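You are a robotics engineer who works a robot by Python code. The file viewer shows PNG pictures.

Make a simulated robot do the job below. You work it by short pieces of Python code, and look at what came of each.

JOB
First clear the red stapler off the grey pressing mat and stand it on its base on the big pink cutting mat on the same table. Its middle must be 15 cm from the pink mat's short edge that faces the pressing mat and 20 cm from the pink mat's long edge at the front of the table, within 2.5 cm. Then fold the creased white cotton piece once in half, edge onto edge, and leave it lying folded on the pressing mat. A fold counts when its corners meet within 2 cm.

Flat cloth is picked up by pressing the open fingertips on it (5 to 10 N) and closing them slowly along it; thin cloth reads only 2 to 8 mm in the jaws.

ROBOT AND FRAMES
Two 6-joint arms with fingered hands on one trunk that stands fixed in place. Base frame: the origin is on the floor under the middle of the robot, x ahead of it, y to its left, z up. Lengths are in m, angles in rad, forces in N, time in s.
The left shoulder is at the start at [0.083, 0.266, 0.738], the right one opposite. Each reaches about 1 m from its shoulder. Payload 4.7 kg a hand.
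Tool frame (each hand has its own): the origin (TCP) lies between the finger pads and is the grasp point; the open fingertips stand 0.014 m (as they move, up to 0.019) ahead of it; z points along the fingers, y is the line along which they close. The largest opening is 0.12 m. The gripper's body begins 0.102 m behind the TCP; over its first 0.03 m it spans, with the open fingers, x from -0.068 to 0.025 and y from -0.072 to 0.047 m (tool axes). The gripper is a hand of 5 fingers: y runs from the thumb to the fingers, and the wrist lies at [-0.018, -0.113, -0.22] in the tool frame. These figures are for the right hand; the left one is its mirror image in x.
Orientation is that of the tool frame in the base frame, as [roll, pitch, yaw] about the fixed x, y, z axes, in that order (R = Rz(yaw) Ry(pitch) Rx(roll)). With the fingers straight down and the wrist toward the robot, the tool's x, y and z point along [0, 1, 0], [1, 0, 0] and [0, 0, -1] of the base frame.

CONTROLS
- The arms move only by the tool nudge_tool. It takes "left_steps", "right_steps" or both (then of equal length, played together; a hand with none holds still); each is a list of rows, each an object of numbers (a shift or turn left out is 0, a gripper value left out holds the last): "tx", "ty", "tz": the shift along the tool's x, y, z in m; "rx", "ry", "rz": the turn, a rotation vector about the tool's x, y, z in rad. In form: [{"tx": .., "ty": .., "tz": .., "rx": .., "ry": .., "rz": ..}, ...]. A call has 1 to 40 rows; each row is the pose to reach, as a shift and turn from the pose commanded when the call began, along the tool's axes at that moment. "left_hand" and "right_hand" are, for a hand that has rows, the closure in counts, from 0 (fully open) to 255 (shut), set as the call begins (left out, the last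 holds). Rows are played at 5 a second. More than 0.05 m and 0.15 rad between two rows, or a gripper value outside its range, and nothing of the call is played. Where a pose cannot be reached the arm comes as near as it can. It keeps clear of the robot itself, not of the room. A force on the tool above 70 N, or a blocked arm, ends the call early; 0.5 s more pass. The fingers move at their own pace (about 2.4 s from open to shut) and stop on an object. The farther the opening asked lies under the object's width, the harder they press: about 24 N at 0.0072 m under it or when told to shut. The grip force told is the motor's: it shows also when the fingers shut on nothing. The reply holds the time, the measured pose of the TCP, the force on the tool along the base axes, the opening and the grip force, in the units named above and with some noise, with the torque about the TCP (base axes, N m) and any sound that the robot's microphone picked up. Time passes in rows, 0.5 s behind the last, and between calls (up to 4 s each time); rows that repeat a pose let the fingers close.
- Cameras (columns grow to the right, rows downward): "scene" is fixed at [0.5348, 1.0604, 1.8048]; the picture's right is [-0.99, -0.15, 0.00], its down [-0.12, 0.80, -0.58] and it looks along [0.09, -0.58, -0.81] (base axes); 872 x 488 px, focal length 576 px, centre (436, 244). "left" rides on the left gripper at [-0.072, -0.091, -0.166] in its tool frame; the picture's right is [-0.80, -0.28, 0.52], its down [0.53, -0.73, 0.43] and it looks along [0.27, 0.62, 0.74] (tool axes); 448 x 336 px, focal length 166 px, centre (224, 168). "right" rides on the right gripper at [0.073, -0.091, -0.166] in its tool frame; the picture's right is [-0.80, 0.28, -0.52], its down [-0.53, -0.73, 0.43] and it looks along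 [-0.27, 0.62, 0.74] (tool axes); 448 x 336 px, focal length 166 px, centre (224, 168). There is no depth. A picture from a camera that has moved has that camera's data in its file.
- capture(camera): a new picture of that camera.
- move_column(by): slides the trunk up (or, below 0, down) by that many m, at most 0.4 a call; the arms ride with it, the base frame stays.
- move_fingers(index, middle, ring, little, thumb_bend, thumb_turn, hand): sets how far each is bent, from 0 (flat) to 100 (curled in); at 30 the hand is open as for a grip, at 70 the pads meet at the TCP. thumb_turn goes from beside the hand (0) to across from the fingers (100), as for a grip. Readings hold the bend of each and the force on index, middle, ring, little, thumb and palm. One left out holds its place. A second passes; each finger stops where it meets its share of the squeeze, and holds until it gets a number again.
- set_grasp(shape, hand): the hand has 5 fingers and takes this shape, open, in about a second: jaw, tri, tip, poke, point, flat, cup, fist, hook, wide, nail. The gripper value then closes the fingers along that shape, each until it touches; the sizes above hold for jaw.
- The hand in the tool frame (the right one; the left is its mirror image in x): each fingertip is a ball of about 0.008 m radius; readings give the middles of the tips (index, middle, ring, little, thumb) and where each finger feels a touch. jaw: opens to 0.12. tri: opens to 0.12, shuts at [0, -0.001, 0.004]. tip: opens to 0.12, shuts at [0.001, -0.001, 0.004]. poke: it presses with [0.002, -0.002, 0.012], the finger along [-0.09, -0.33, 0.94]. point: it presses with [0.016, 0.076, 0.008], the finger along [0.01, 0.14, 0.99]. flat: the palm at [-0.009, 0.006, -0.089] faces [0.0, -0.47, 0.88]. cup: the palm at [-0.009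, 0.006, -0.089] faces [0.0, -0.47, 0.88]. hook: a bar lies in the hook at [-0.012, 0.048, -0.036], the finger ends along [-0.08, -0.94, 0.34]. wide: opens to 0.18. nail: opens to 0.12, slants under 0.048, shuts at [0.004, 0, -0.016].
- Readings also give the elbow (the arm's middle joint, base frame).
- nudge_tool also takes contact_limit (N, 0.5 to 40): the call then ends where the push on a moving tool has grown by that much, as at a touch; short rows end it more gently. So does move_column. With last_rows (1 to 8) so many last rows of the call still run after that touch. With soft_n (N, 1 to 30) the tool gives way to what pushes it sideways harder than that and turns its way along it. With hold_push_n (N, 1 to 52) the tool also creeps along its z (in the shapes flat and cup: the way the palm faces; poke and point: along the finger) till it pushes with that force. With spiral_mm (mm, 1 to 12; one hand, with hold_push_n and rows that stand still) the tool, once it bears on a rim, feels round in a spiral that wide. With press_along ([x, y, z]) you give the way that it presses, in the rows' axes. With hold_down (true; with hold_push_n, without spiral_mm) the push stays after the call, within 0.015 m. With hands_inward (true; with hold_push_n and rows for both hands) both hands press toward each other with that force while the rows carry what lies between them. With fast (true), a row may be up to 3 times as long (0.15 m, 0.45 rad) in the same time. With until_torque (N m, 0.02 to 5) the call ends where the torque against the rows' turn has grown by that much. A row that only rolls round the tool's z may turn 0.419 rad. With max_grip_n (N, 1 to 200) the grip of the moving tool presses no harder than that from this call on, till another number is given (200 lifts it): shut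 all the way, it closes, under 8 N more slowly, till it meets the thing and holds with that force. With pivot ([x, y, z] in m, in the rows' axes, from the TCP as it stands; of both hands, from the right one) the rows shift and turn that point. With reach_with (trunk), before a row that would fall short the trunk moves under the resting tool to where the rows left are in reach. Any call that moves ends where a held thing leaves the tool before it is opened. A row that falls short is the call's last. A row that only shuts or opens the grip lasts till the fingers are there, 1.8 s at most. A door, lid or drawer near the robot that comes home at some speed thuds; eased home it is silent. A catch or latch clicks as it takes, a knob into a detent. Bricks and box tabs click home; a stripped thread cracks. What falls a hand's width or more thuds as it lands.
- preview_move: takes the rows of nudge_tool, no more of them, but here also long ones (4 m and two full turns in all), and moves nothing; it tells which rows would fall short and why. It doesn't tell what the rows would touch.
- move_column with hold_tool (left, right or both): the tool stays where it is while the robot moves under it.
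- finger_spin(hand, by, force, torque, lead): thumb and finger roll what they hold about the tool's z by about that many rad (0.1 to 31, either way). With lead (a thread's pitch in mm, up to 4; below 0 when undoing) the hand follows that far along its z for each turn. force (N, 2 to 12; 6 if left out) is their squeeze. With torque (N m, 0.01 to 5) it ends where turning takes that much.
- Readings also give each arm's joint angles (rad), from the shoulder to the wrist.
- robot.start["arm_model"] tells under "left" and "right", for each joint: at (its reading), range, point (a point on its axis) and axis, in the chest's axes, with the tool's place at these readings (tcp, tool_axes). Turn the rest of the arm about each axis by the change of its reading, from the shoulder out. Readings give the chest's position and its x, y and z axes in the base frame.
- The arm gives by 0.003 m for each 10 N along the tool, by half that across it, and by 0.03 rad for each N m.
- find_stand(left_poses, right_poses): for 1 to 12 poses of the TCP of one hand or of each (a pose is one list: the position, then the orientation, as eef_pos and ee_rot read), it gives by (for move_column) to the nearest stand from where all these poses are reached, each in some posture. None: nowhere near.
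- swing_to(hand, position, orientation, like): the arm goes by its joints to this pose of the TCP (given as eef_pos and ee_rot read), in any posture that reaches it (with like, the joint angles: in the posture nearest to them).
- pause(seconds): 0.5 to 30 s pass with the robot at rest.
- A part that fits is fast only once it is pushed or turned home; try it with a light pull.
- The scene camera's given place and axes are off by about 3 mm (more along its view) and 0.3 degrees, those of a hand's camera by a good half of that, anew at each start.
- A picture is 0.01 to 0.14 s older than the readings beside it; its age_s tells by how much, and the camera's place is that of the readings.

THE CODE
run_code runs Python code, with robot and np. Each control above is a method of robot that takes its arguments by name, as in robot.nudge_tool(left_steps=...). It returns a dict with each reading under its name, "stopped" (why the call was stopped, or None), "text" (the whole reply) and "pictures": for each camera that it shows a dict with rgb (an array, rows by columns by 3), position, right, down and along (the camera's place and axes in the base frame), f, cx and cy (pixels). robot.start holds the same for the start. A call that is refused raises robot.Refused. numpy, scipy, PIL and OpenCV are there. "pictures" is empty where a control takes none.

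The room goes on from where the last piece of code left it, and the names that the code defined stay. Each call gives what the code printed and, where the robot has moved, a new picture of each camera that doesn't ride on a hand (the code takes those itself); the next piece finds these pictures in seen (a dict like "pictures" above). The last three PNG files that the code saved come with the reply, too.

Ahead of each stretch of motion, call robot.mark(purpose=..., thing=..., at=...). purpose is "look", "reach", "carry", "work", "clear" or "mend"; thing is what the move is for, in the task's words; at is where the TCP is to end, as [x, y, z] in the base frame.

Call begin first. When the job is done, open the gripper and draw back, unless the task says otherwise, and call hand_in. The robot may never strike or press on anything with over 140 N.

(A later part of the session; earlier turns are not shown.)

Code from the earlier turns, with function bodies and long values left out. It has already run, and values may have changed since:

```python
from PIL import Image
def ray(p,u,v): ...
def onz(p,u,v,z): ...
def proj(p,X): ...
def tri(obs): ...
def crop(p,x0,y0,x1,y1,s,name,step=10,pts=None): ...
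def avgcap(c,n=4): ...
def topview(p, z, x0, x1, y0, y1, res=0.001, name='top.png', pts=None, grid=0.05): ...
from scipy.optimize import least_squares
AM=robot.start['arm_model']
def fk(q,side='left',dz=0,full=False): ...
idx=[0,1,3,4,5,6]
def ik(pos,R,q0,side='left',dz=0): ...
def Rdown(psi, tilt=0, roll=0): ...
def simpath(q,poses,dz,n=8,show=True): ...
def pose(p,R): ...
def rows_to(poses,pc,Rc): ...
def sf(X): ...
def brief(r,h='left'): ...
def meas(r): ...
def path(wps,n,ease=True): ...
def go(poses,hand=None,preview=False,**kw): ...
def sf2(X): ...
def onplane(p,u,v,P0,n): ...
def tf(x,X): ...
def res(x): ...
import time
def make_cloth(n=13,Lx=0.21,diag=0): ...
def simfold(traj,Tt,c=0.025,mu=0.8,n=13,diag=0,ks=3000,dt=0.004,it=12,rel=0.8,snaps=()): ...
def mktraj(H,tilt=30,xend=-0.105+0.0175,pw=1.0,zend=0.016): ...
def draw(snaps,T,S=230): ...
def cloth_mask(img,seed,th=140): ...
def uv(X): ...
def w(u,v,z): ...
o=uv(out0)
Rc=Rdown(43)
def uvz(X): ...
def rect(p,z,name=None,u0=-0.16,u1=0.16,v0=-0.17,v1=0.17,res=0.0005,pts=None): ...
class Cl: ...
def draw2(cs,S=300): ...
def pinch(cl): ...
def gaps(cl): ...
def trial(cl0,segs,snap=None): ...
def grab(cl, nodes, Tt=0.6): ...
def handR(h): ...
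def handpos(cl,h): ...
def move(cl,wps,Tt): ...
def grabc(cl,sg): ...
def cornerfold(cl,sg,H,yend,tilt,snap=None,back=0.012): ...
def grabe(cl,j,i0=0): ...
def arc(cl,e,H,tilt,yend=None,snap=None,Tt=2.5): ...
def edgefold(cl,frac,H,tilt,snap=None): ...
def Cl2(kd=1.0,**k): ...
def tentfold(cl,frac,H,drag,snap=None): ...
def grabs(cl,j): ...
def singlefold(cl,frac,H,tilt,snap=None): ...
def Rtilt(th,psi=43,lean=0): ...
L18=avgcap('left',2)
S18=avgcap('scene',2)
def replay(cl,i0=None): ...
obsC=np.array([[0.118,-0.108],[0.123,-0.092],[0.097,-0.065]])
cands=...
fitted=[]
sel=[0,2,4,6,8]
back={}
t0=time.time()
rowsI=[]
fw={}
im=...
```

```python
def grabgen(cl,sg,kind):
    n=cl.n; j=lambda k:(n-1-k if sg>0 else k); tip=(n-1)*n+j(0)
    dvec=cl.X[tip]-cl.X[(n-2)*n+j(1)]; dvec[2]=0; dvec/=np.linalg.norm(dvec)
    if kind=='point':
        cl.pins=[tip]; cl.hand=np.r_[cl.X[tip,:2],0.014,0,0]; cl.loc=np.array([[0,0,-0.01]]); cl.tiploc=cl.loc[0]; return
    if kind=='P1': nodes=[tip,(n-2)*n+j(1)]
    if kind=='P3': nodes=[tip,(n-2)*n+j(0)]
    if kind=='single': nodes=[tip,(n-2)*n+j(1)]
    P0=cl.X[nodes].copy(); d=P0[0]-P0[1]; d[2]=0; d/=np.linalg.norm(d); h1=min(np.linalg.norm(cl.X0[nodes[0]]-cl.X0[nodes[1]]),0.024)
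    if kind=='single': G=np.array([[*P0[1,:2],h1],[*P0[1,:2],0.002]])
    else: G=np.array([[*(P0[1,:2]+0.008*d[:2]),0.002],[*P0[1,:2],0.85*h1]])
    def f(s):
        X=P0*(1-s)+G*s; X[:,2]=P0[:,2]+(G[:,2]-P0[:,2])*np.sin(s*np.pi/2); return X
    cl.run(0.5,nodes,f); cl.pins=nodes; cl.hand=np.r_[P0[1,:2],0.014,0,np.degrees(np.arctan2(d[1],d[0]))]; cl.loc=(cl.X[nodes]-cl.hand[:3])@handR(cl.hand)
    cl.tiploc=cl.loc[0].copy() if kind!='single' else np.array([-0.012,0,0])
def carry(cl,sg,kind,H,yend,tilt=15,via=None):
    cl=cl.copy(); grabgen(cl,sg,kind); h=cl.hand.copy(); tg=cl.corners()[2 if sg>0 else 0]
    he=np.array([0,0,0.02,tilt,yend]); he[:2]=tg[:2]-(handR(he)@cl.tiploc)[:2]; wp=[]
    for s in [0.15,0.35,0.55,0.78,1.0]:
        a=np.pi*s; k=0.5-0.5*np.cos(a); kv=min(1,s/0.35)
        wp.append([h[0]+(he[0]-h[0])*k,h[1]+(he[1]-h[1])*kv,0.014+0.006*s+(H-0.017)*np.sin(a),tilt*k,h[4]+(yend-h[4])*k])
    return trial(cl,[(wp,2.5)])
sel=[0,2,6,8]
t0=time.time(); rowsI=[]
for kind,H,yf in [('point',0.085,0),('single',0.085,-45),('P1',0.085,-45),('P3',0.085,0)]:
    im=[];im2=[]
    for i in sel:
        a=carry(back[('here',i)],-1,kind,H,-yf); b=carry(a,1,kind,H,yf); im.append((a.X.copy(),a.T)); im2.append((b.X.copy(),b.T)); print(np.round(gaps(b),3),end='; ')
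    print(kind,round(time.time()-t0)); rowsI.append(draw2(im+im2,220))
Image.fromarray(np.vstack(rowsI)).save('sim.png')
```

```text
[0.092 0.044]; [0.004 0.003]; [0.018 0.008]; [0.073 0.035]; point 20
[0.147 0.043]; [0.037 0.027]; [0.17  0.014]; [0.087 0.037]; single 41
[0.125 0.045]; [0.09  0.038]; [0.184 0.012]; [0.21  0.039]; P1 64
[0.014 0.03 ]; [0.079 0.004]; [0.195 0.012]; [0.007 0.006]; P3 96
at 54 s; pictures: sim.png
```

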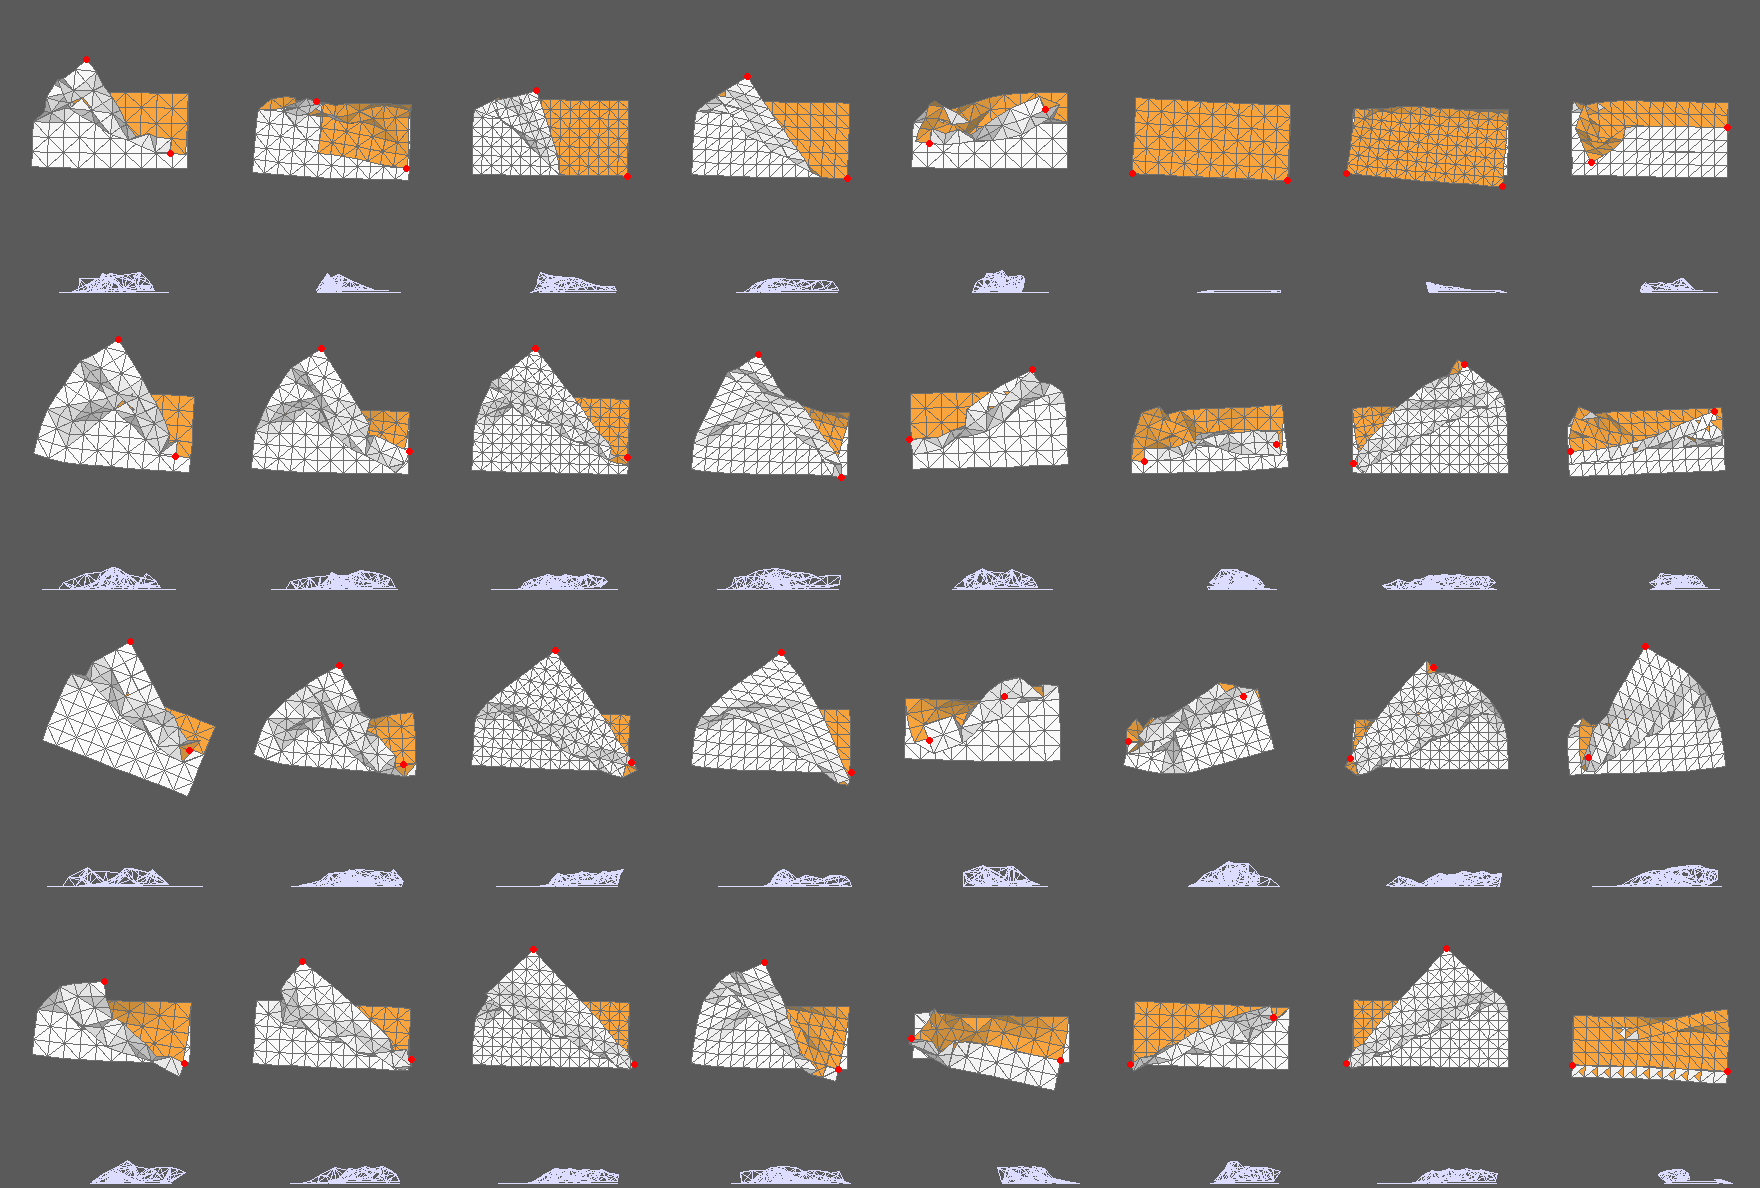

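```python
def carry(cl,sg,kind,H,yend,tilt=15,mode='out',inset=0.0,snap=None):
    cl=cl.copy(); grabgen(cl,sg,kind); h=cl.hand.copy(); tg=cl.corners()[2 if sg>0 else 0]-[0,sg*inset,0]
    he=np.array([0,0,0.02,tilt,yend]); he[:2]=tg[:2]-(handR(he)@cl.tiploc)[:2]; wp=[]
    for s in [0.15,0.35,0.55,0.78,1.0]:
        a=np.pi*s; k=0.5-0.5*np.cos(a); kv=min(1,s/0.35) if mode=='out' else (k if mode=='lin' else k*k)
        wp.append([h[0]+(he[0]-h[0])*k,h[1]+(he[1]-h[1])*kv,0.014+0.006*s+(H-0.017)*np.sin(a),tilt*k,h[4]+(yend-h[4])*k])
    return trial(cl,[(wp,2.5)],snap)
t0=time.time(); rowsI=[]; first={}
for kind in ['point','P3']:
    for i in sel: first[(kind,i)]=carry(back[('here',i)],-1,kind,0.085,0)
    for H,mode in [(0.04,'lin'),(0.06,'lin'),(0.07,'late')]:
        im2=[]
        for i in sel:
            b=carry(first[(kind,i)],1,kind,H,0,mode=mode,inset=0.005); im2.append((b.X.copy(),b.T)); print(np.round(gaps(b),3),end='; ')
        print(kind,H,mode,round(time.time()-t0)); rowsI.append(draw2(im2,220))
Image.fromarray(np.hstack([np.vstack(rowsI[:3]),np.vstack(rowsI[3:])])).save('sim.png')
```

```text
[0.069 0.04 ]; [0.025 0.005]; [0.003 0.003]; [0.003 0.003]; point 0.04 lin 29
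[0.024 0.014]; [0.015 0.011]; [0.003 0.003]; [0.003 0.003]; point 0.06 lin 45
[0.028 0.005]; [0.016 0.011]; [0.003 0.003]; [0.004 0.013]; point 0.07 late 57
[0.045 0.038]; [0.072 0.015]; [0.027 0.027]; [0.038 0.037]; P3 0.04 lin 81
[0.044 0.044]; [0.071 0.039]; [0.027 0.026]; [0.037 0.037]; P3 0.06 lin 94
[0.044 0.045]; [0.07  0.039]; [0.027 0.027]; [0.006 0.006]; P3 0.07 late 107
at 54 s; pictures: sim.png
```

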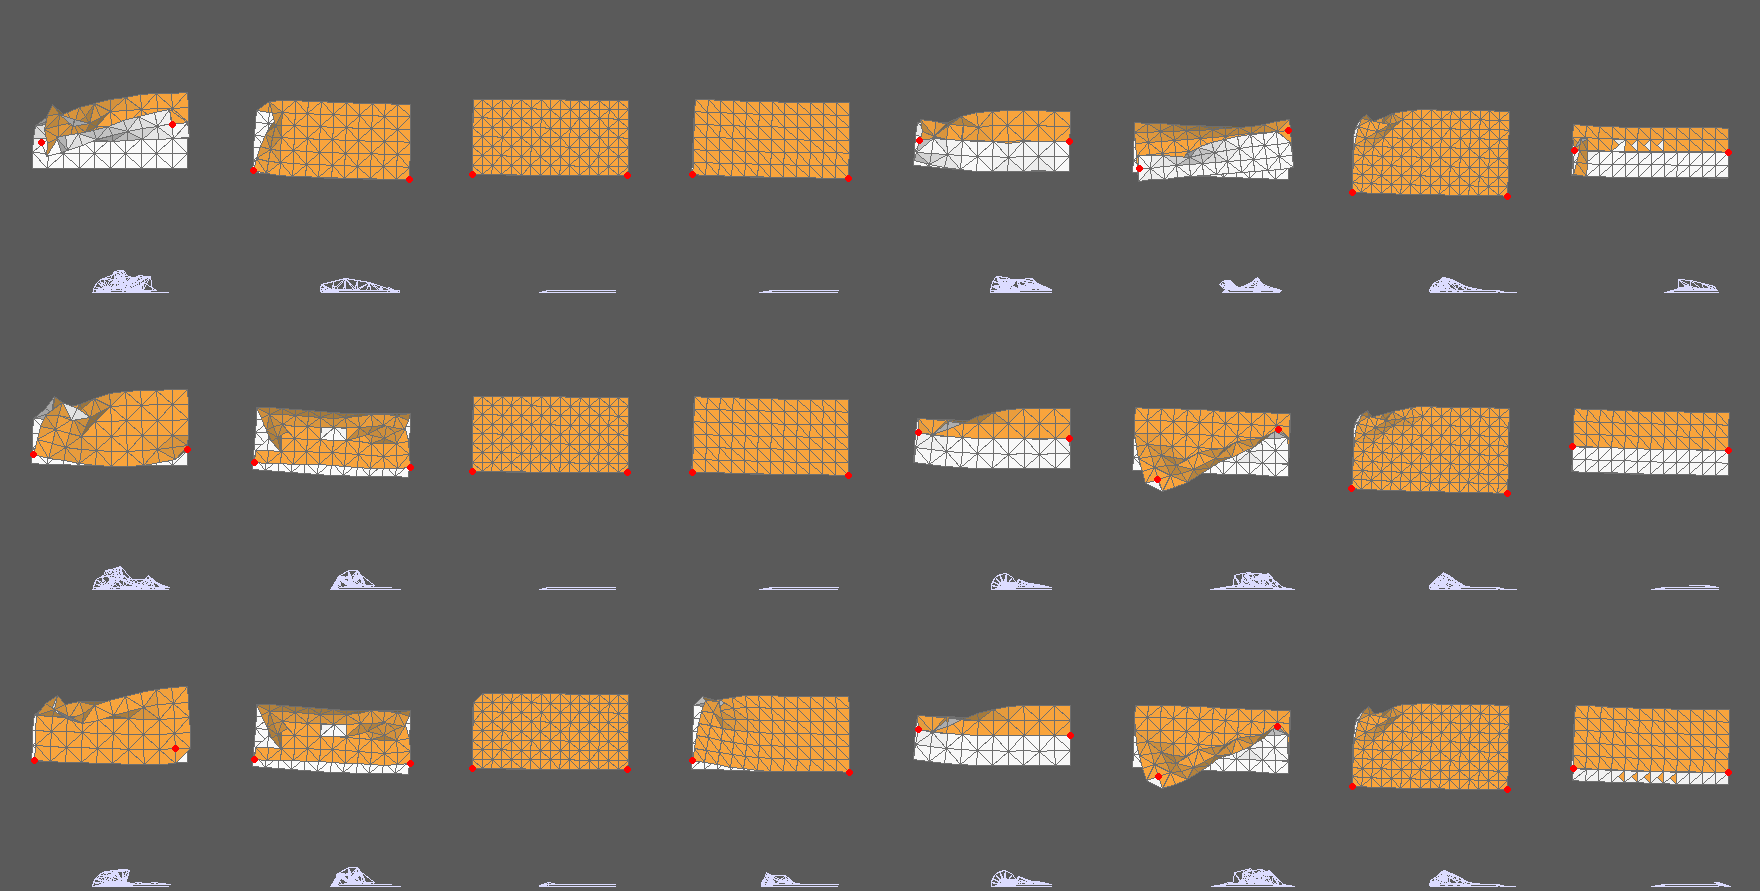

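```python
robot.mark(purpose='mend',thing='white cotton piece',at=w(0.06,-0.04,0.94).tolist())
r=go(path([(w(0.04,0,0.888),Rtilt(5))],5)); brief(r)
r=go([(w(0.04+0.003*i,0,0.888),Rtilt(5-1.2*i)) for i in range(1,5)],hand=170); brief(r)
L19=avgcap('left',2); crop(L19,170,110,370,300,5,'a.png',10)
r=go(path([(w(0.053,-0.003,0.91),Rc),(w(0.06,-0.03,0.94),Rc)],6)); brief(r)
L20=avgcap('left',2); crop(L20,130,80,448,336,4,'b.png',10)
S20=avgcap('scene',2); crop(S20,320,300,560,488,5,'c.png',10)
```

```text
t 55.4 stopped None
   eef_pos [0.6272, 0.7547, 0.8848]
   ee_rot [3.057, 0.004, 2.328]
   ft_force [-0.6, 0.0, 1.1]
   wrist_torque [-0.02, -0.05, 0.02]
   opening 0.0001
   finger_force 23.7
   bend [69.0, 72.0, 71.0, 71.0, 70.0, 100.0]
   finger forces [0.0, 0.0, 0.0, 0.1, 0.0, 0.0]
   fingertips [[-0.0063, 0.0128, 0.0031], [0.0132, -0.001, 0.0035], [0.0317, 0.0035, 0.0], [0.051, 0.006, -0.0149], [-0.0022, -0.0028, 0.0032]]
   joint angles [0.354, 1.208, 0.0, 1.503, 0.693, -1.354, 0.775]
  > left joints allow a turn about the tool's z of: [1.745, -1.047]
t 56.7 stopped None
   eef_pos [0.6358, 0.7632, 0.8851]
   ee_rot [-3.136, 0.001, 2.327]
   ft_force [0.2, -0.4, 0.3]
   wrist_torque [0.0, 0.0, 0.01]
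   opening 0.0419
   finger_force 0.1
   bend [57.0, 57.0, 57.0, 57.0, 56.0, 100.0]
   finger forces [0.0, 0.1, 0.0, 0.0, 0.1, 0.1]
   fingertips [[-0.0077, 0.0281, 0.0043], [0.0136, 0.0288, 0.0046], [0.0323, 0.0295, 0.0015], [0.0505, 0.0304, -0.0148], [-0.0003, -0.03, 0.003]]
   joint angles [0.452, 1.175, 0.0, 1.367, 0.728, -1.408, 0.656]
  > left joints allow a turn about the tool's z of: [1.396, -1.745]
t 58.4 stopped None
   eef_pos [0.6635, 0.7474, 0.9373]
   ee_rot [-3.136, 0.001, 2.327]
   ft_force [0.6, -0.8, -0.1]
   wrist_torque [-0.02, 0.02, 0.04]
   opening 0.0419
   finger_force 0.1
   bend [57.0, 57.0, 57.0, 57.0, 56.0, 100.0]
   finger forces [0.1, 0.0, 0.1, 0.0, 0.0, 0.0]
   fingertips [[-0.0077, 0.0281, 0.0043], [0.0136, 0.0288, 0.0046], [0.0323, 0.0295, 0.0015], [0.0505, 0.0304, -0.0148], [-0.0003, -0.03, 0.003]]
   joint angles [0.602, 1.15, 0.0, 1.33, 0.682, -1.524, 0.616]
  > left joints allow a turn about the tool's z of: [1.396, -1.222]
at 58 s; pictures: scene, a.png, b.png, c.png
```

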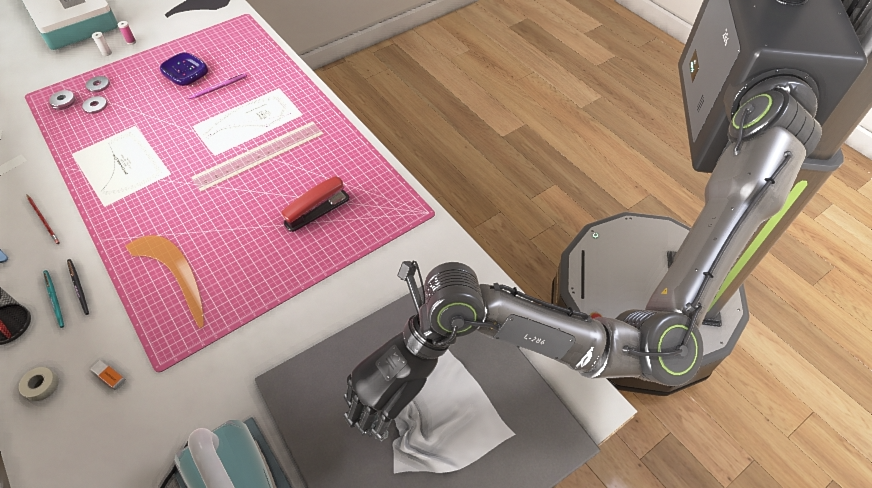

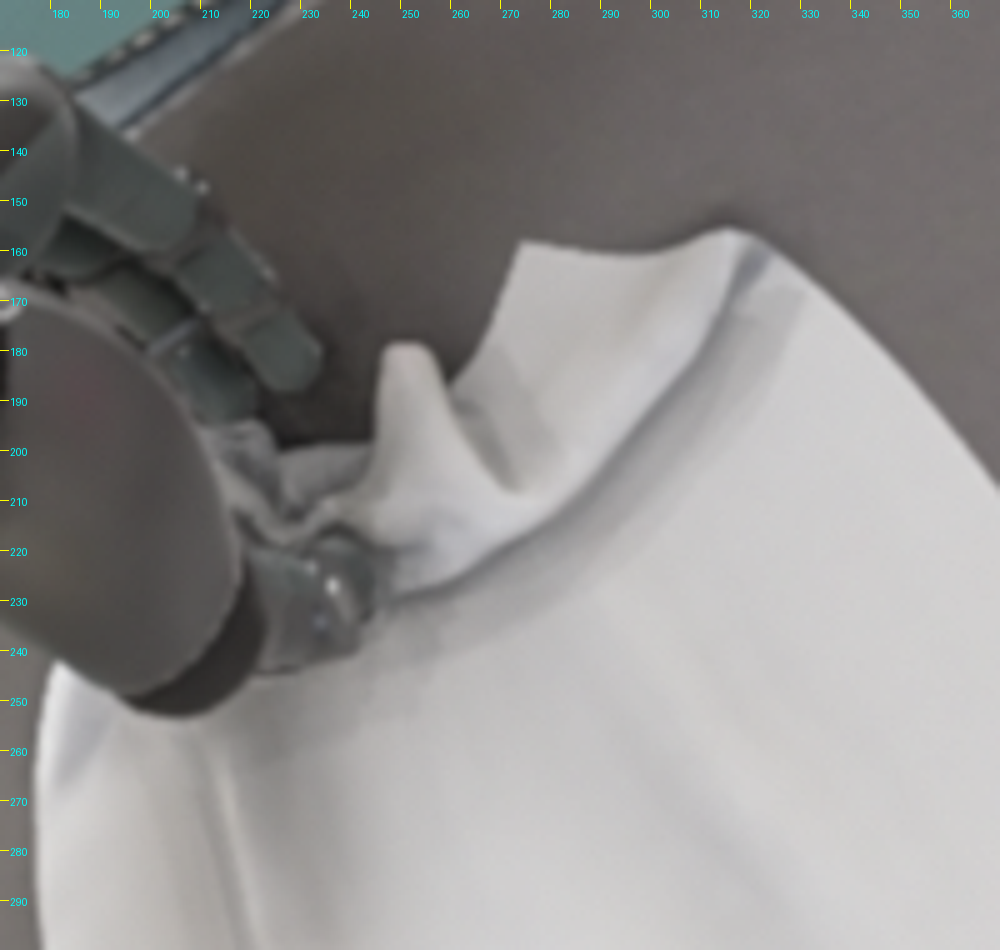

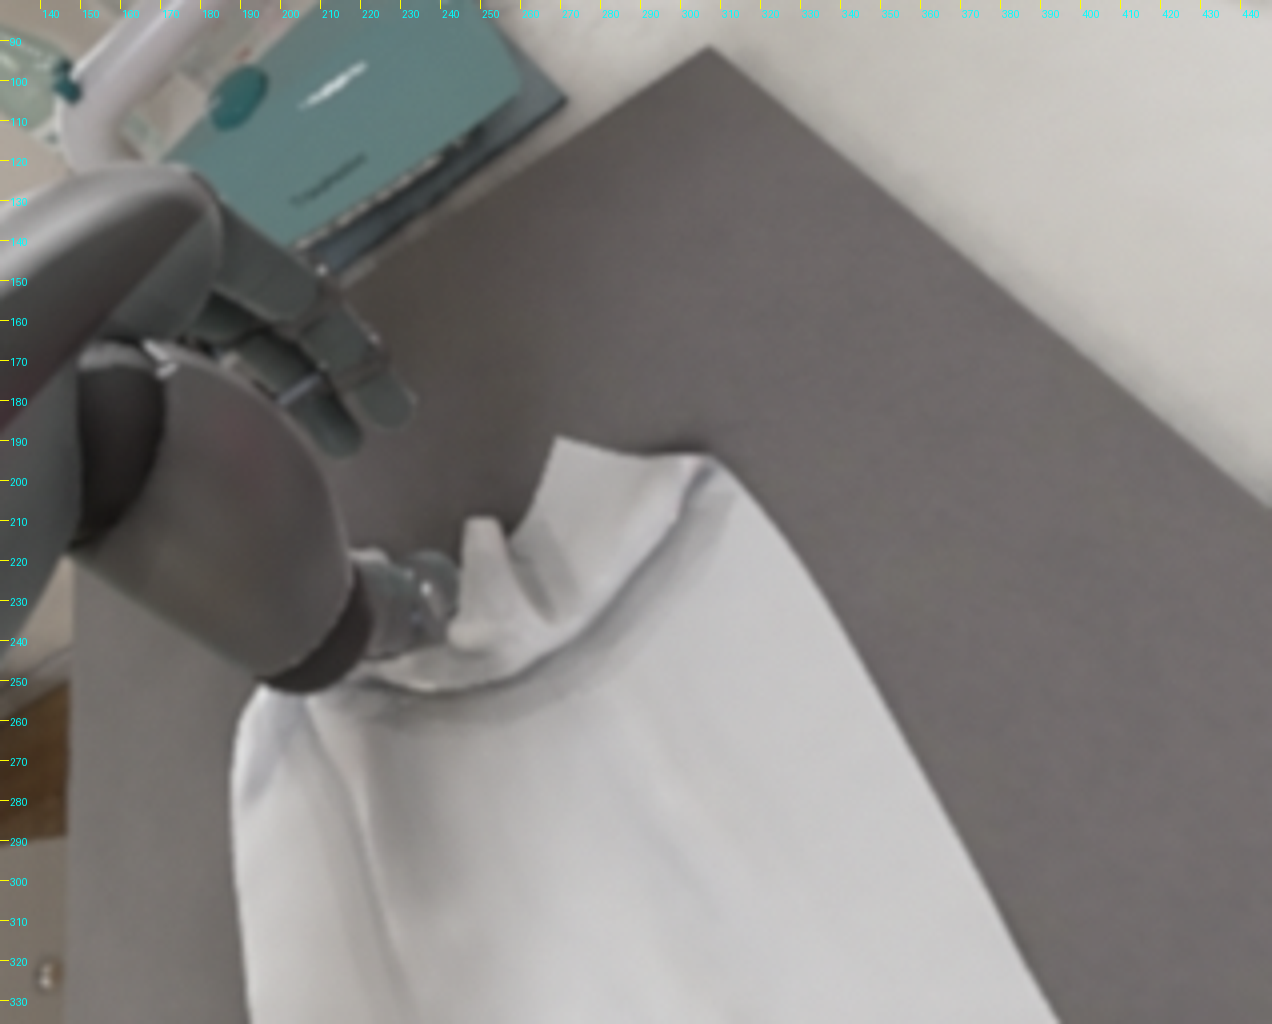

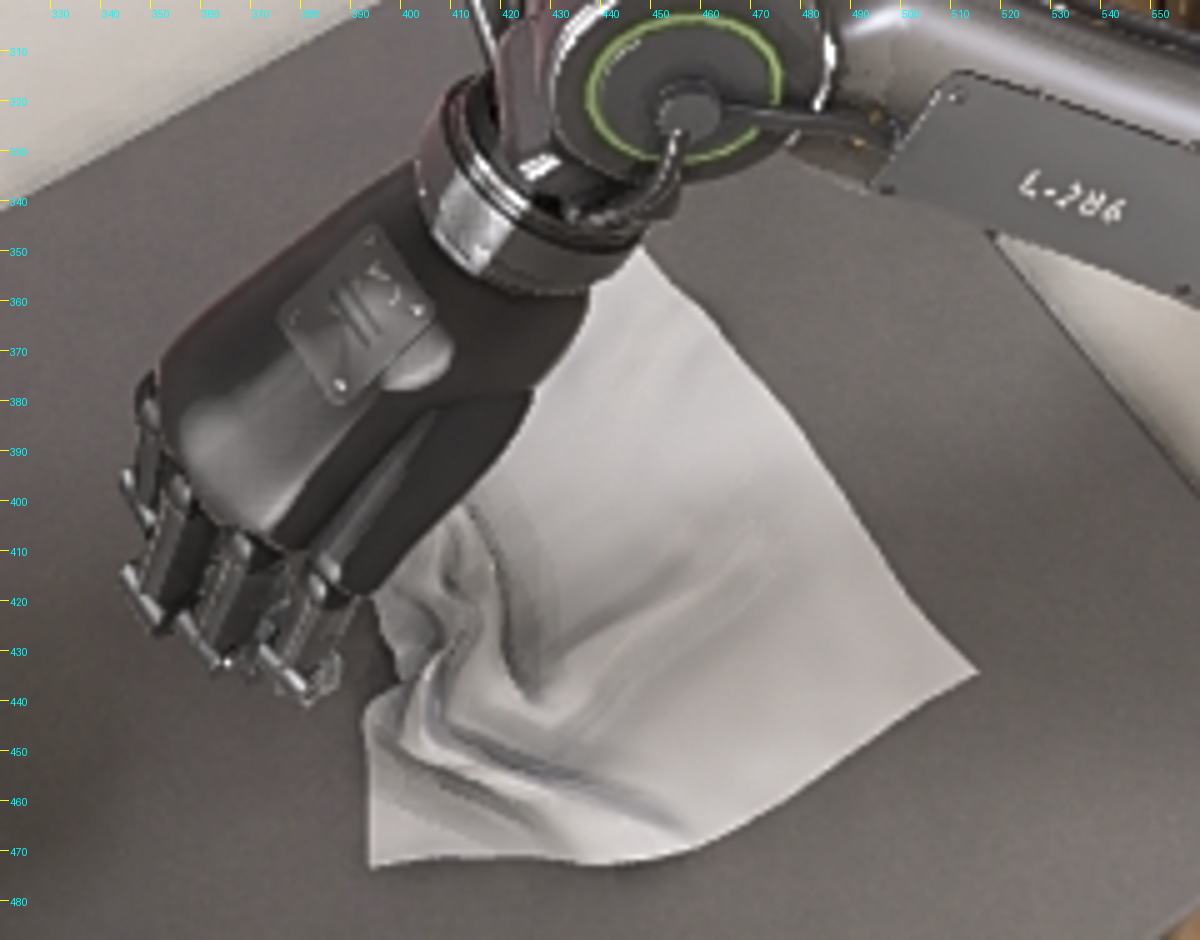

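```python
for n_,a,b in [('c2',(274.3,158),(269.3,188.7)),('tunnel',(251.5,178.3),(250.5,209)),('ridge end',(315.5,155.7),(305,193))]:
    X,e=tri([(L19,*a),(L20,*b)]); print(n_,uvz(X),e)
print('c2',uv(onz(L19,274.3,158,0.863)),uv(onz(L20,269.3,188.7,0.863)))
print('c4',uv(onz(S20,393.8,473.5,0.863)),'c3',uv(onz(S20,516,434.5,0.863)))
Image.fromarray(np.hstack([rect(S20,0.863,pts=o),rect(L20,0.863,pts=o)])).save('a.png')
S21=avgcap('scene',6); crop(S21,380,385,470,480,12,'b.png',10)
crop(L19,205,145,335,245,9,'c.png',10)
```

```text
c2 [ 0.089 -0.074  0.86 ] [array([0.1, 0. ]), array([-0.1, -0. ])]
tunnel [ 0.064 -0.041  0.887] [array([0.4, 0. ]), array([-0.3, -0. ])]
ridge end [ 0.055 -0.112  0.872] [array([2. , 0.4]), array([-1.6, -0.4])]
c2 [ 0.087 -0.074] [ 0.088 -0.074]
c4 [0.104 0.055] c3 [-0.092  0.115]
at 58 s; pictures: a.png, b.png, c.png
```

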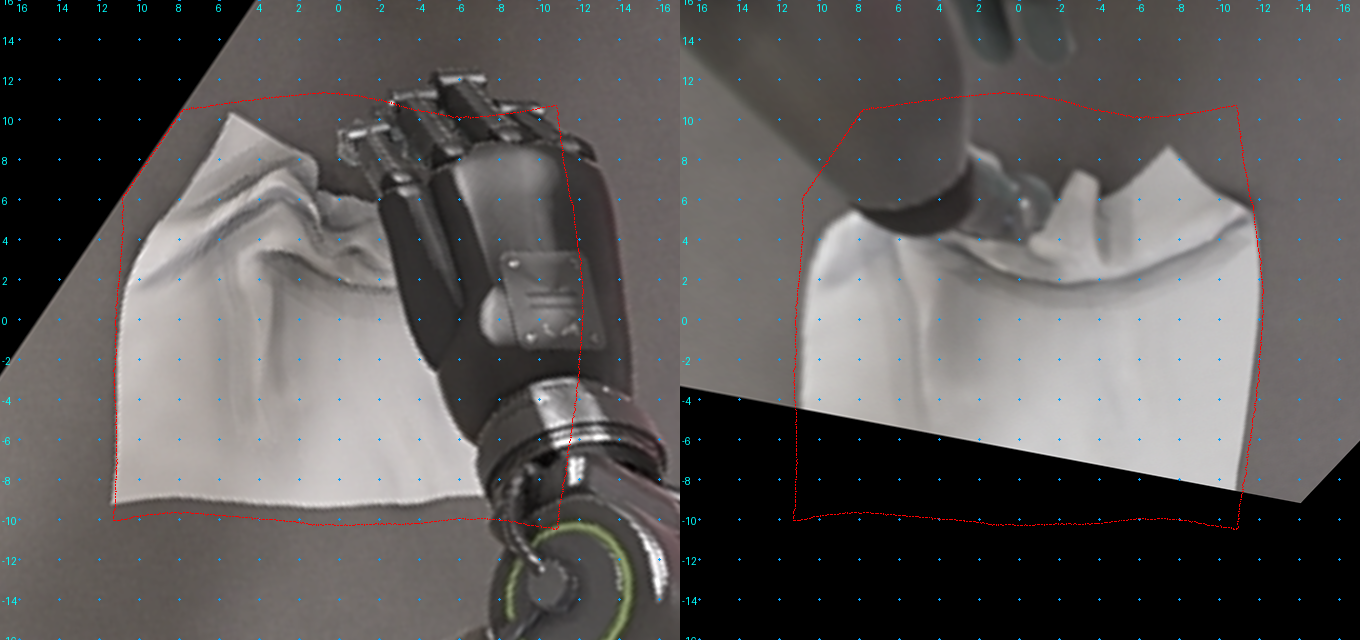

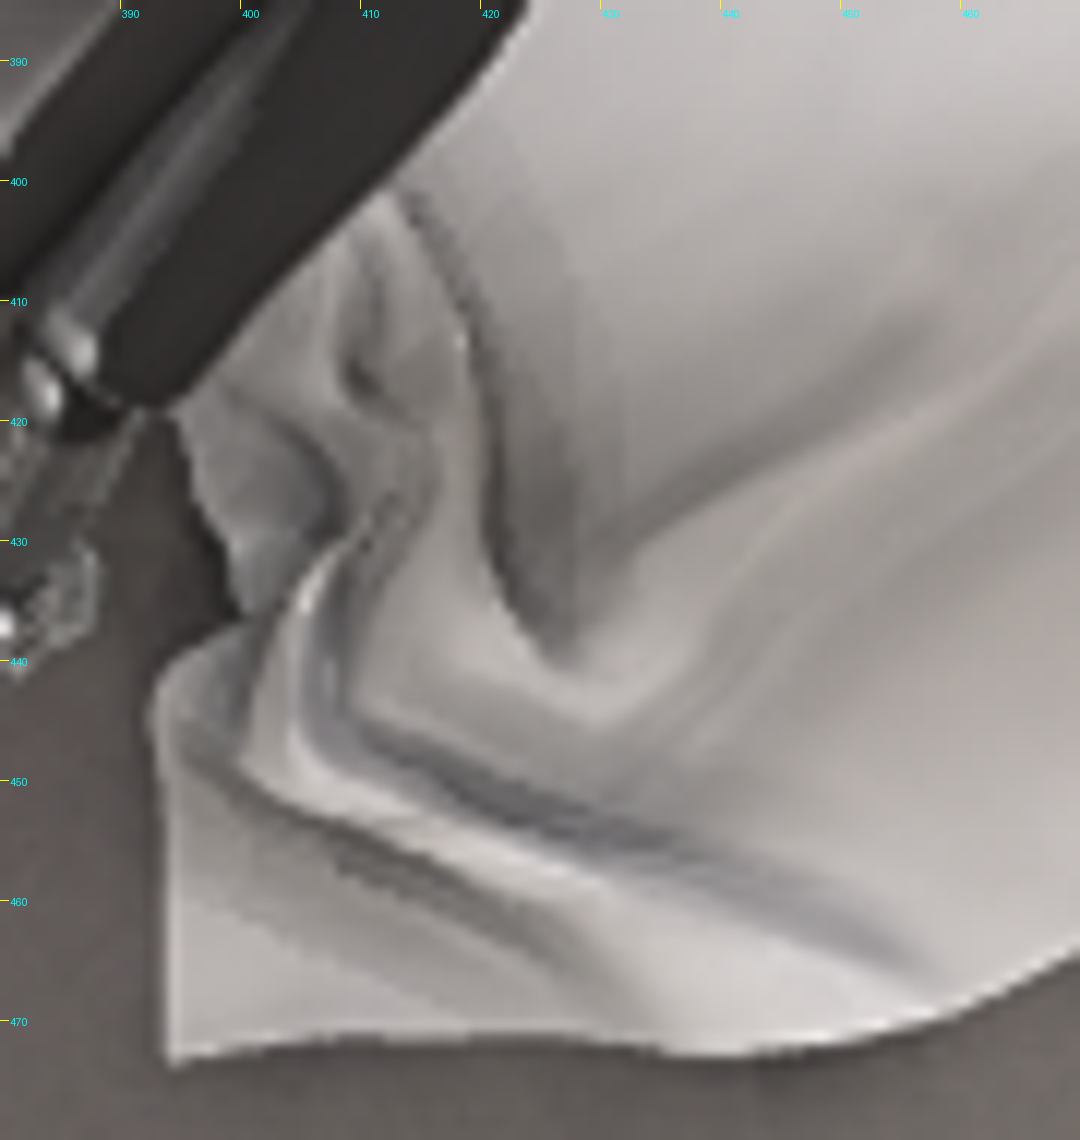

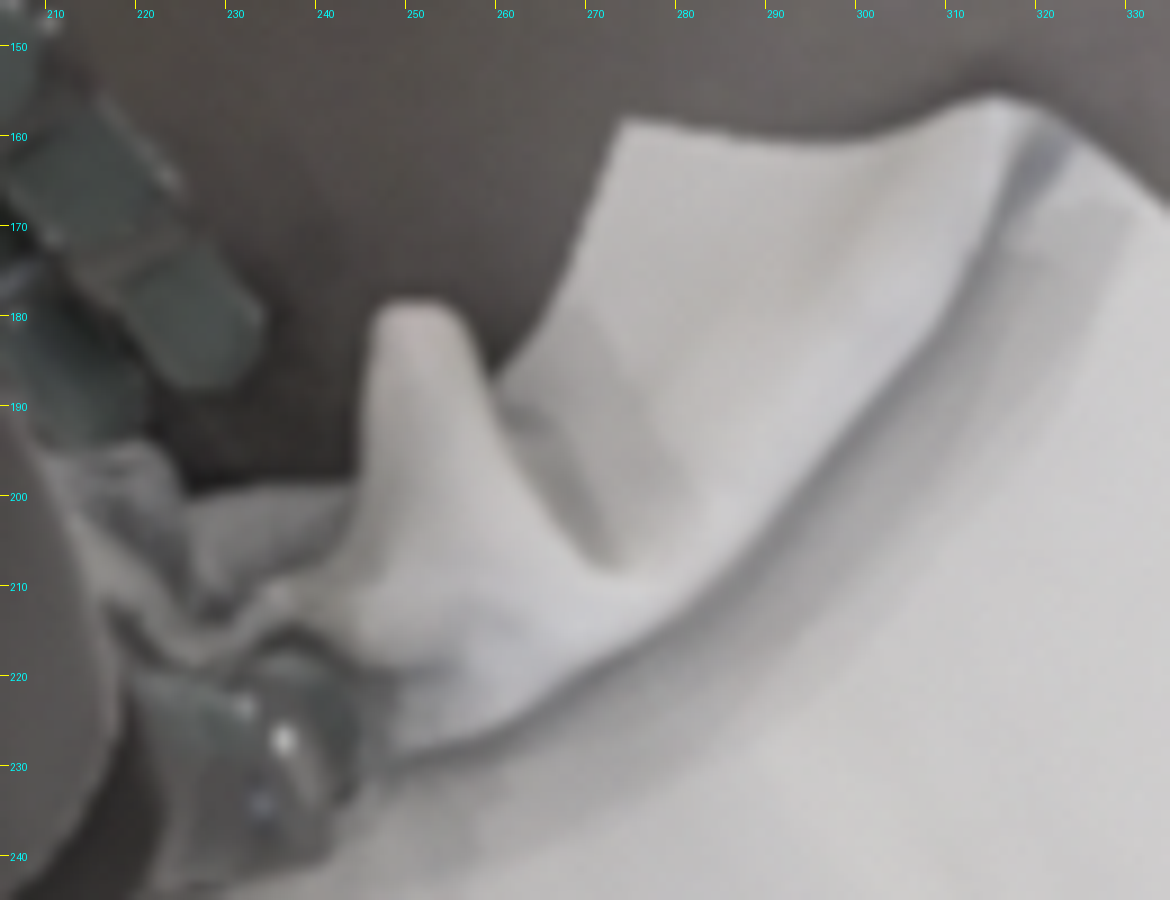

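```python
def replay2(cl):
    n=cl.n; us=cl.X0[::n,0]; vs=cl.X0[:n,1]; j=int(np.argmin(np.abs(vs-0.003))); ia=int(np.argmin(np.abs(us-0.08))); h=cl.h
    pins=[(ia+2)*n+j,(ia+2)*n+j+1,ia*n+j,(ia-2)*n+j]; P0=cl.X[pins].copy(); b=np.array([0.081,vs[j],0.0])
    def f(s):
        a=(2*h*(1-s)+0.006*s); c=P0[2]*(1-s)+b*s
        return c+np.array([[a,0,0],[a,h,0],[0,0,0.9*np.sqrt(max(4*h*h-a*a,0))],[-a,0,0]])
    cl.run(0.8,pins,f); cl.pins=pins; cl.hand=np.array([0.078,0,0.014,0,0]); cl.loc=cl.X[pins]-cl.hand[:3]
    C=[cl.corners().copy()]; move(cl,[[0.073,0,0.045,0,0]],1.0); C.append(cl.corners().copy())
    move(cl,[[0.048,0,0.041,7,0],[0.02,0,0.034,15,0]],1.4); C.append(cl.corners().copy())
    move(cl,[[0.04,0,0.022,5,0]],0.7); cl.run(0.5); C.append(cl.corners().copy()); return np.array(C)
t0=time.time(); fine=[]; im=[]
for k in [dict(n=21,c=0.005,ks=60,diag=2,mu=0.9),dict(n=21,c=0.008,ks=60,diag=2,mu=0.9),dict(n=21,c=0.007,ks=60,diag=1,mu=0.9),dict(n=21,c=0.011,ks=30,diag=2,mu=0.9)]:
    cl=Cl2(**k); cl.th=0.002; C=replay2(cl); fine.append(cl); im.append((cl.X.copy(),cl.T)); print(C[:,1,:2].ravel(),C[-1,3],round(time.time()-t0))
rowsI=[draw2(im+im,220)]
for H,ye,ti in [(0.085,0,25),(0.085,45,25),(0.06,45,25)]:
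    im=[];im2=[]
    for cl in fine:
        a=carry(cl,-1,'P1',H,ye,ti); b=carry(a,1,'P1',0.06,-ye,ti,mode='lin',inset=0.005); im.append((a.X.copy(),a.T)); im2.append((b.X.copy(),b.T)); print(np.round(gaps(b),3),end='; ')
    print((H,ye,ti),round(time.time()-t0)); rowsI.append(draw2(im+im2,220))
    if time.time()-t0>170: break
Image.fromarray(np.vstack(rowsI)).save('sim.png')
```

```text
[ 0.12  -0.109  0.125 -0.086  0.095 -0.058  0.097 -0.059] [0.113 0.052 0.   ] 4
[ 0.117 -0.109  0.123 -0.085  0.104 -0.063  0.105 -0.067] [0.106 0.061 0.   ] 9
[ 0.116 -0.11   0.122 -0.092  0.105 -0.069  0.108 -0.076] [0.099 0.065 0.   ] 16
[ 0.116 -0.112  0.122 -0.094  0.11  -0.062  0.11  -0.061] [0.096 0.071 0.   ] 21
[0.023 0.033]; [0.022 0.033]; [0.026 0.012]; [0.068 0.007]; (0.085, 0, 25) 80
[0.045 0.018]; [0.044 0.02 ]; [0.025 0.023]; [0.048 0.015]; (0.085, 45, 25) 127
[0.05  0.017]; [0.037 0.028]; [0.023 0.026]; [0.037 0.02 ]; (0.06, 45, 25) 166
at 58 s; pictures: sim.png
```

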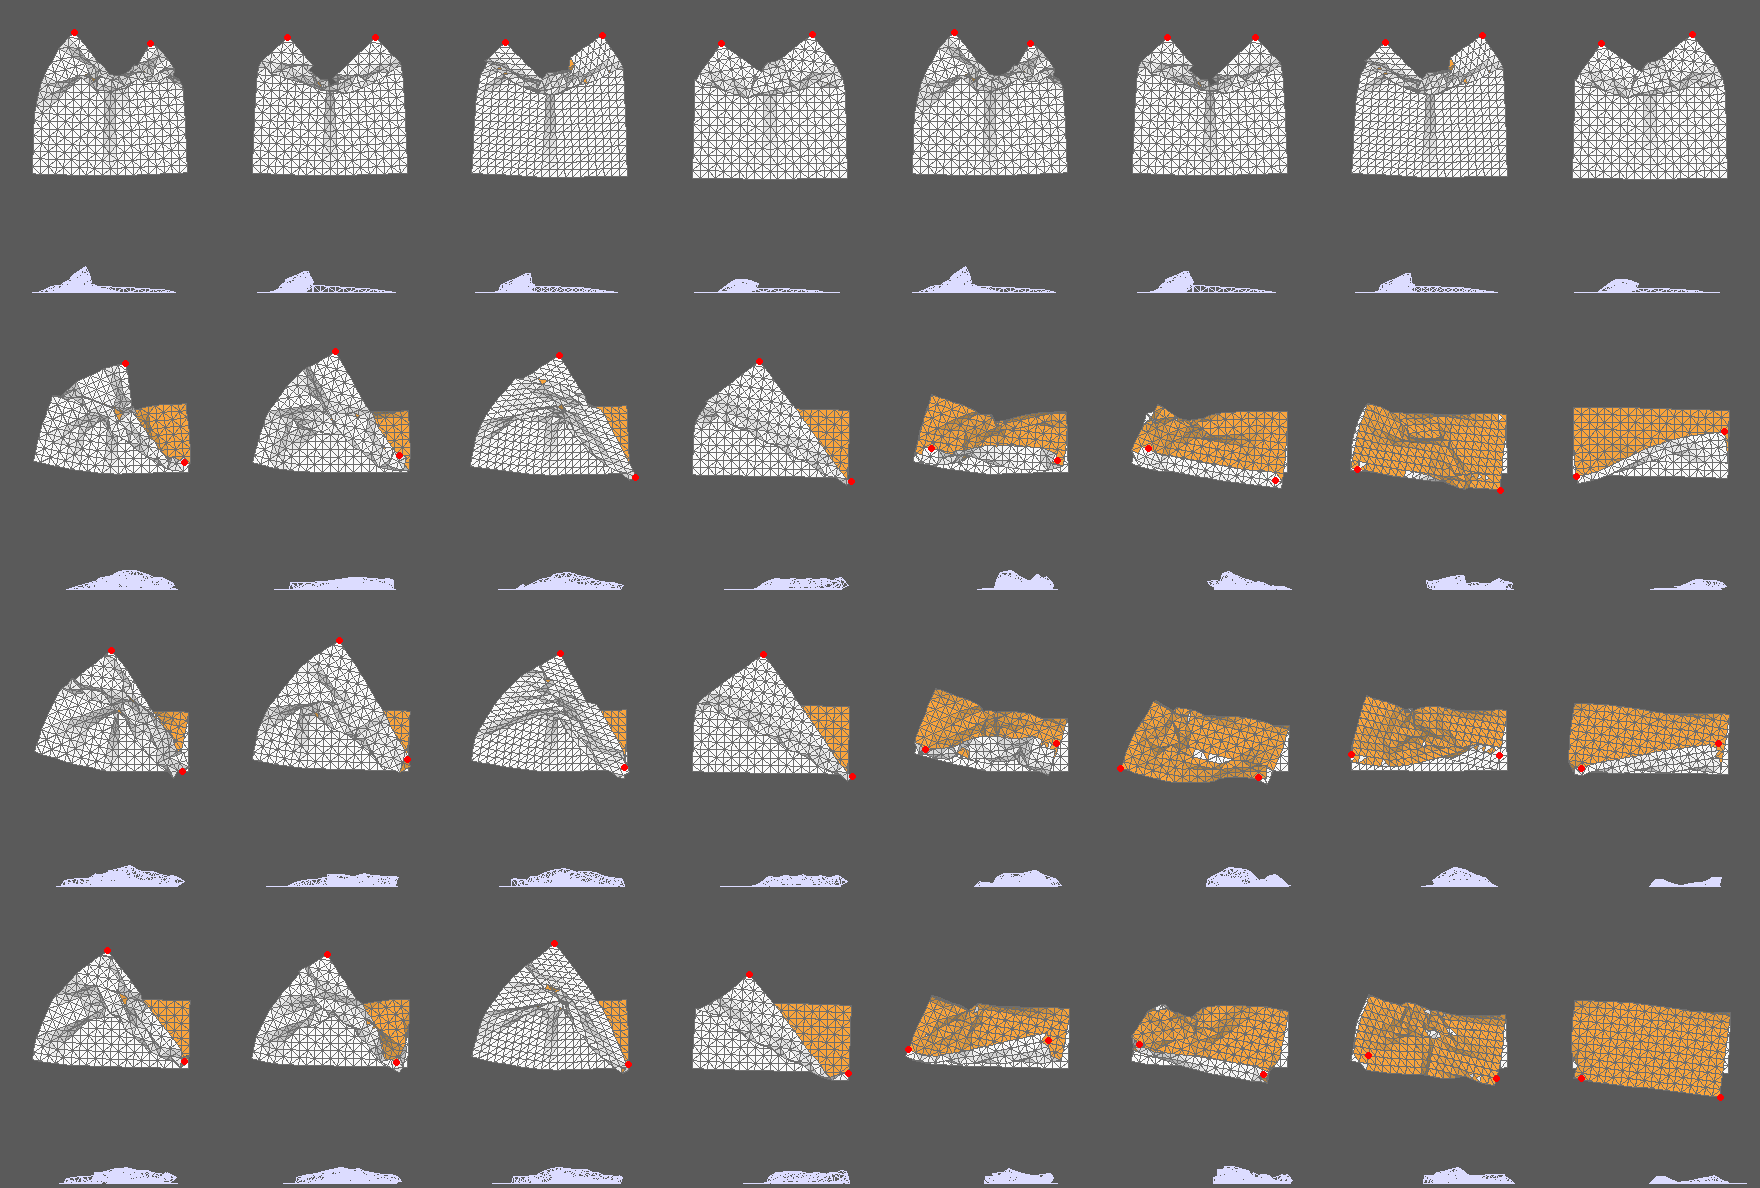

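```python
c1b=w(-0.088,-0.102,0.872); print(c1b)
rg=np.array(AM['right']['range'])[idx]; tipl=np.array([0.016,0.076,0.008]); fd=np.array([0.01,0.14,0.99])
rng=np.random.default_rng(0)
for dz in [0.4,0.3,0.25]:
  for pitch in [15,30,45]:
    best=None
    for k in range(8):
        def f(x):
            q=np.zeros(7); q[idx]=x; p,Rm=fk(q,'right',dz); t=p+Rm@tipl; d=Rm@fd
            return np.r_[t-c1b,0.2*(d[2]+np.sin(np.radians(pitch))),0.05*Rm[2,0]]
        s=least_squares(f,rng.uniform(rg[:,0],rg[:,1]),bounds=(rg[:,0],rg[:,1]),max_nfev=60)
        if best is None or s.cost<best.cost: best=s
    q=np.zeros(7); q[idx]=best.x; p,Rm,pts=fk(q,'right',dz,True)
    print(dz,pitch,best.fun,q,'elbow',pts[3],'wrist',pts[5])
```

```text
[0.602 0.592 0.872]
0.4 15 [ 0.019 -0.111  0.034  0.006  0.043] [ 1.518 -0.401  0.     0.084 -1.795  1.12  -2.781] elbow [0.42  0.008 1.087] wrist [0.67  0.205 1.008]
0.4 30 [ 0.018 -0.112  0.033 -0.016 -0.026] [ 1.45  -0.401  0.     0.085  1.628 -0.916 -2.222] elbow [0.42  0.001 1.065] wrist [0.668 0.193 0.969]
0.4 45 [ 0.019 -0.111  0.033 -0.005 -0.002] [ 1.478 -0.401  0.     0.085  1.482 -0.919 -1.592] elbow [0.42  0.004 1.074] wrist [0.669 0.198 0.985]
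0.3 15 [ 0.013 -0.083  0.028  0.007  0.04 ] [ 1.712 -0.401  0.     0.085  1.349 -1.151  0.676] elbow [0.411 0.028 1.052] wrist [0.659 0.239 1.018]
0.3 30 [ 0.015 -0.083  0.027 -0.016 -0.026] [ 1.618 -0.401  0.     0.084  1.634 -0.91  -2.073] elbow [0.417 0.018 1.02 ] wrist [0.667 0.222 0.964]
0.3 45 [ 0.014 -0.082  0.027 -0.006 -0.002] [ 1.649 -0.401  0.     0.084  1.478 -0.924 -1.436] elbow [0.415 0.022 1.031] wrist [0.665 0.228 0.983]
0.25 15 [ 0.009 -0.068  0.024  0.008  0.038] [ 1.808 -0.401  0.     0.088  1.344 -1.15   0.854] elbow [0.402 0.037 1.032] wrist [0.646 0.256 1.023]
0.25 30 [ 0.011 -0.069  0.023 -0.016 -0.025] [ 1.694 -0.401  0.     0.085  1.643 -0.891 -1.979] elbow [0.412 0.026 0.996] wrist [0.661 0.236 0.958]
0.25 45 [ 0.011 -0.067  0.023 -0.007 -0.003] [ 1.731 -0.401  0.     0.086  1.475 -0.912 -1.349] elbow [0.409 0.03  1.008] wrist [0.657 0.242 0.979]
at 58 s; pictures: none, as the robot has not moved
```

```python
def carry2(cl,sg,wps,yend=0,tilt=25,Tt=2.2,off=(0,0),snap=None,rel=True):
    # wps: list of (u,v,z) via points (v given for the right side, mirrored by sg); ends with the tip on the lower corner + off
    cl=cl.copy(); grabgen(cl,sg,'P1'); h=cl.hand.copy(); tg=cl.corners()[2 if sg>0 else 0][:2]+[off[0],-sg*off[1]]
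    he=np.array([0,0,0.02,tilt,yend]); he[:2]=tg-(handR(he)@cl.tiploc)[:2]; W=[]
    if callable(wps): wps=wps(h,he)
    for p in wps:
        k=np.clip((h[0]-p[0])/(h[0]-he[0]),0,1); W.append([*p,tilt*k,h[4]+(yend-h[4])*k])
    W.append(he); move(cl,W,Tt)
    if rel: cl.run(0.6)
    return cl
def mirror_err(cl):
    n=cl.n; G=cl.X.reshape(n,n,3); return np.linalg.norm((G[:n//2]-G[::-1][:n//2])[...,:2],axis=2).mean()
def arcw(H,pre=[],vk=lambda s,k:k,us=None):
    def f(h,he):
        p0=np.array(pre[-1]) if pre else h[:3]; out=list(pre)
        for s in [0.15,0.35,0.55,0.78]:
            a=np.pi*s; k=0.5-0.5*np.cos(a); out.append([p0[0]+(he[0]-p0[0])*k,p0[1]+(he[1]-p0[1])*vk(s,k),0.014+0.006*s+(H-0.017)*np.sin(a)])
        return out
    return f
t0=time.time(); med=[]
for k in [dict(n=19,c=0.005,ks=50,diag=2,mu=0.9),dict(n=19,c=0.008,ks=50,diag=2,mu=0.7,muc=0.6),dict(n=19,c=0.007,ks=50,diag=1,mu=0.9)]:
    cl=Cl2(**k); cl.th=0.002; C=replay2(cl); med.append(cl); print(C[-1,1],C[-1,3])
outk=lambda s,k:min(1,s/0.35)
V1={'lin4':arcw(0.04),'lin9':arcw(0.09),'pull+6':arcw(0.06,[[0.10,-0.095,0.02],[0.12,-0.118,0.018]]),'pull+10':arcw(0.10,[[0.10,-0.095,0.02],[0.12,-0.118,0.018]]),'late9':arcw(0.09,vk=lambda s,k:k**3)}
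F1={}; rowsI=[]
for nme,f in V1.items():
    im=[];im2=[]
    for i,cl in enumerate(med):
        a=carry2(cl,-1,f,yend=20); b=carry2(a,1,arcw(0.06),yend=-20,off=(0,0.005)); F1[(nme,i)]=a
        im.append((a.X.copy(),a.T)); im2.append((b.X.copy(),b.T)); c_=b.corners(); print(np.round(gaps(b),3),round(mirror_err(b),3),round(np.linalg.norm(c_[0]-c_[2]),3),end='; ')
    print(nme,round(time.time()-t0)); rowsI.append(draw2(im+im2,220))
Image.fromarray(np.vstack(rowsI)).save('sim.png')
```

```text
[ 0.106 -0.069  0.   ] [0.098 0.059 0.   ]
[ 0.112 -0.055  0.   ] [0.097 0.078 0.   ]
[ 0.108 -0.071  0.   ] [0.094 0.069 0.   ]
[0.039 0.013] 0.02 0.228; [0.003 0.004] 0.022 0.225; [0.027 0.032] 0.014 0.229; lin4 50
[0.048 0.044] 0.025 0.228; [0.028 0.039] 0.023 0.228; [0.023 0.028] 0.016 0.227; lin9 82
[0.035 0.008] 0.029 0.227; [0.003 0.004] 0.022 0.226; [0.037 0.008] 0.031 0.226; pull+6 114
[0.042 0.015] 0.027 0.227; [0.037 0.026] 0.034 0.228; [0.029 0.014] 0.03 0.215; pull+10 146
[0.036 0.038] 0.021 0.227; [0.033 0.008] 0.034 0.227; [0.03  0.019] 0.022 0.227; late9 177
at 58 s; pictures: sim.png
```

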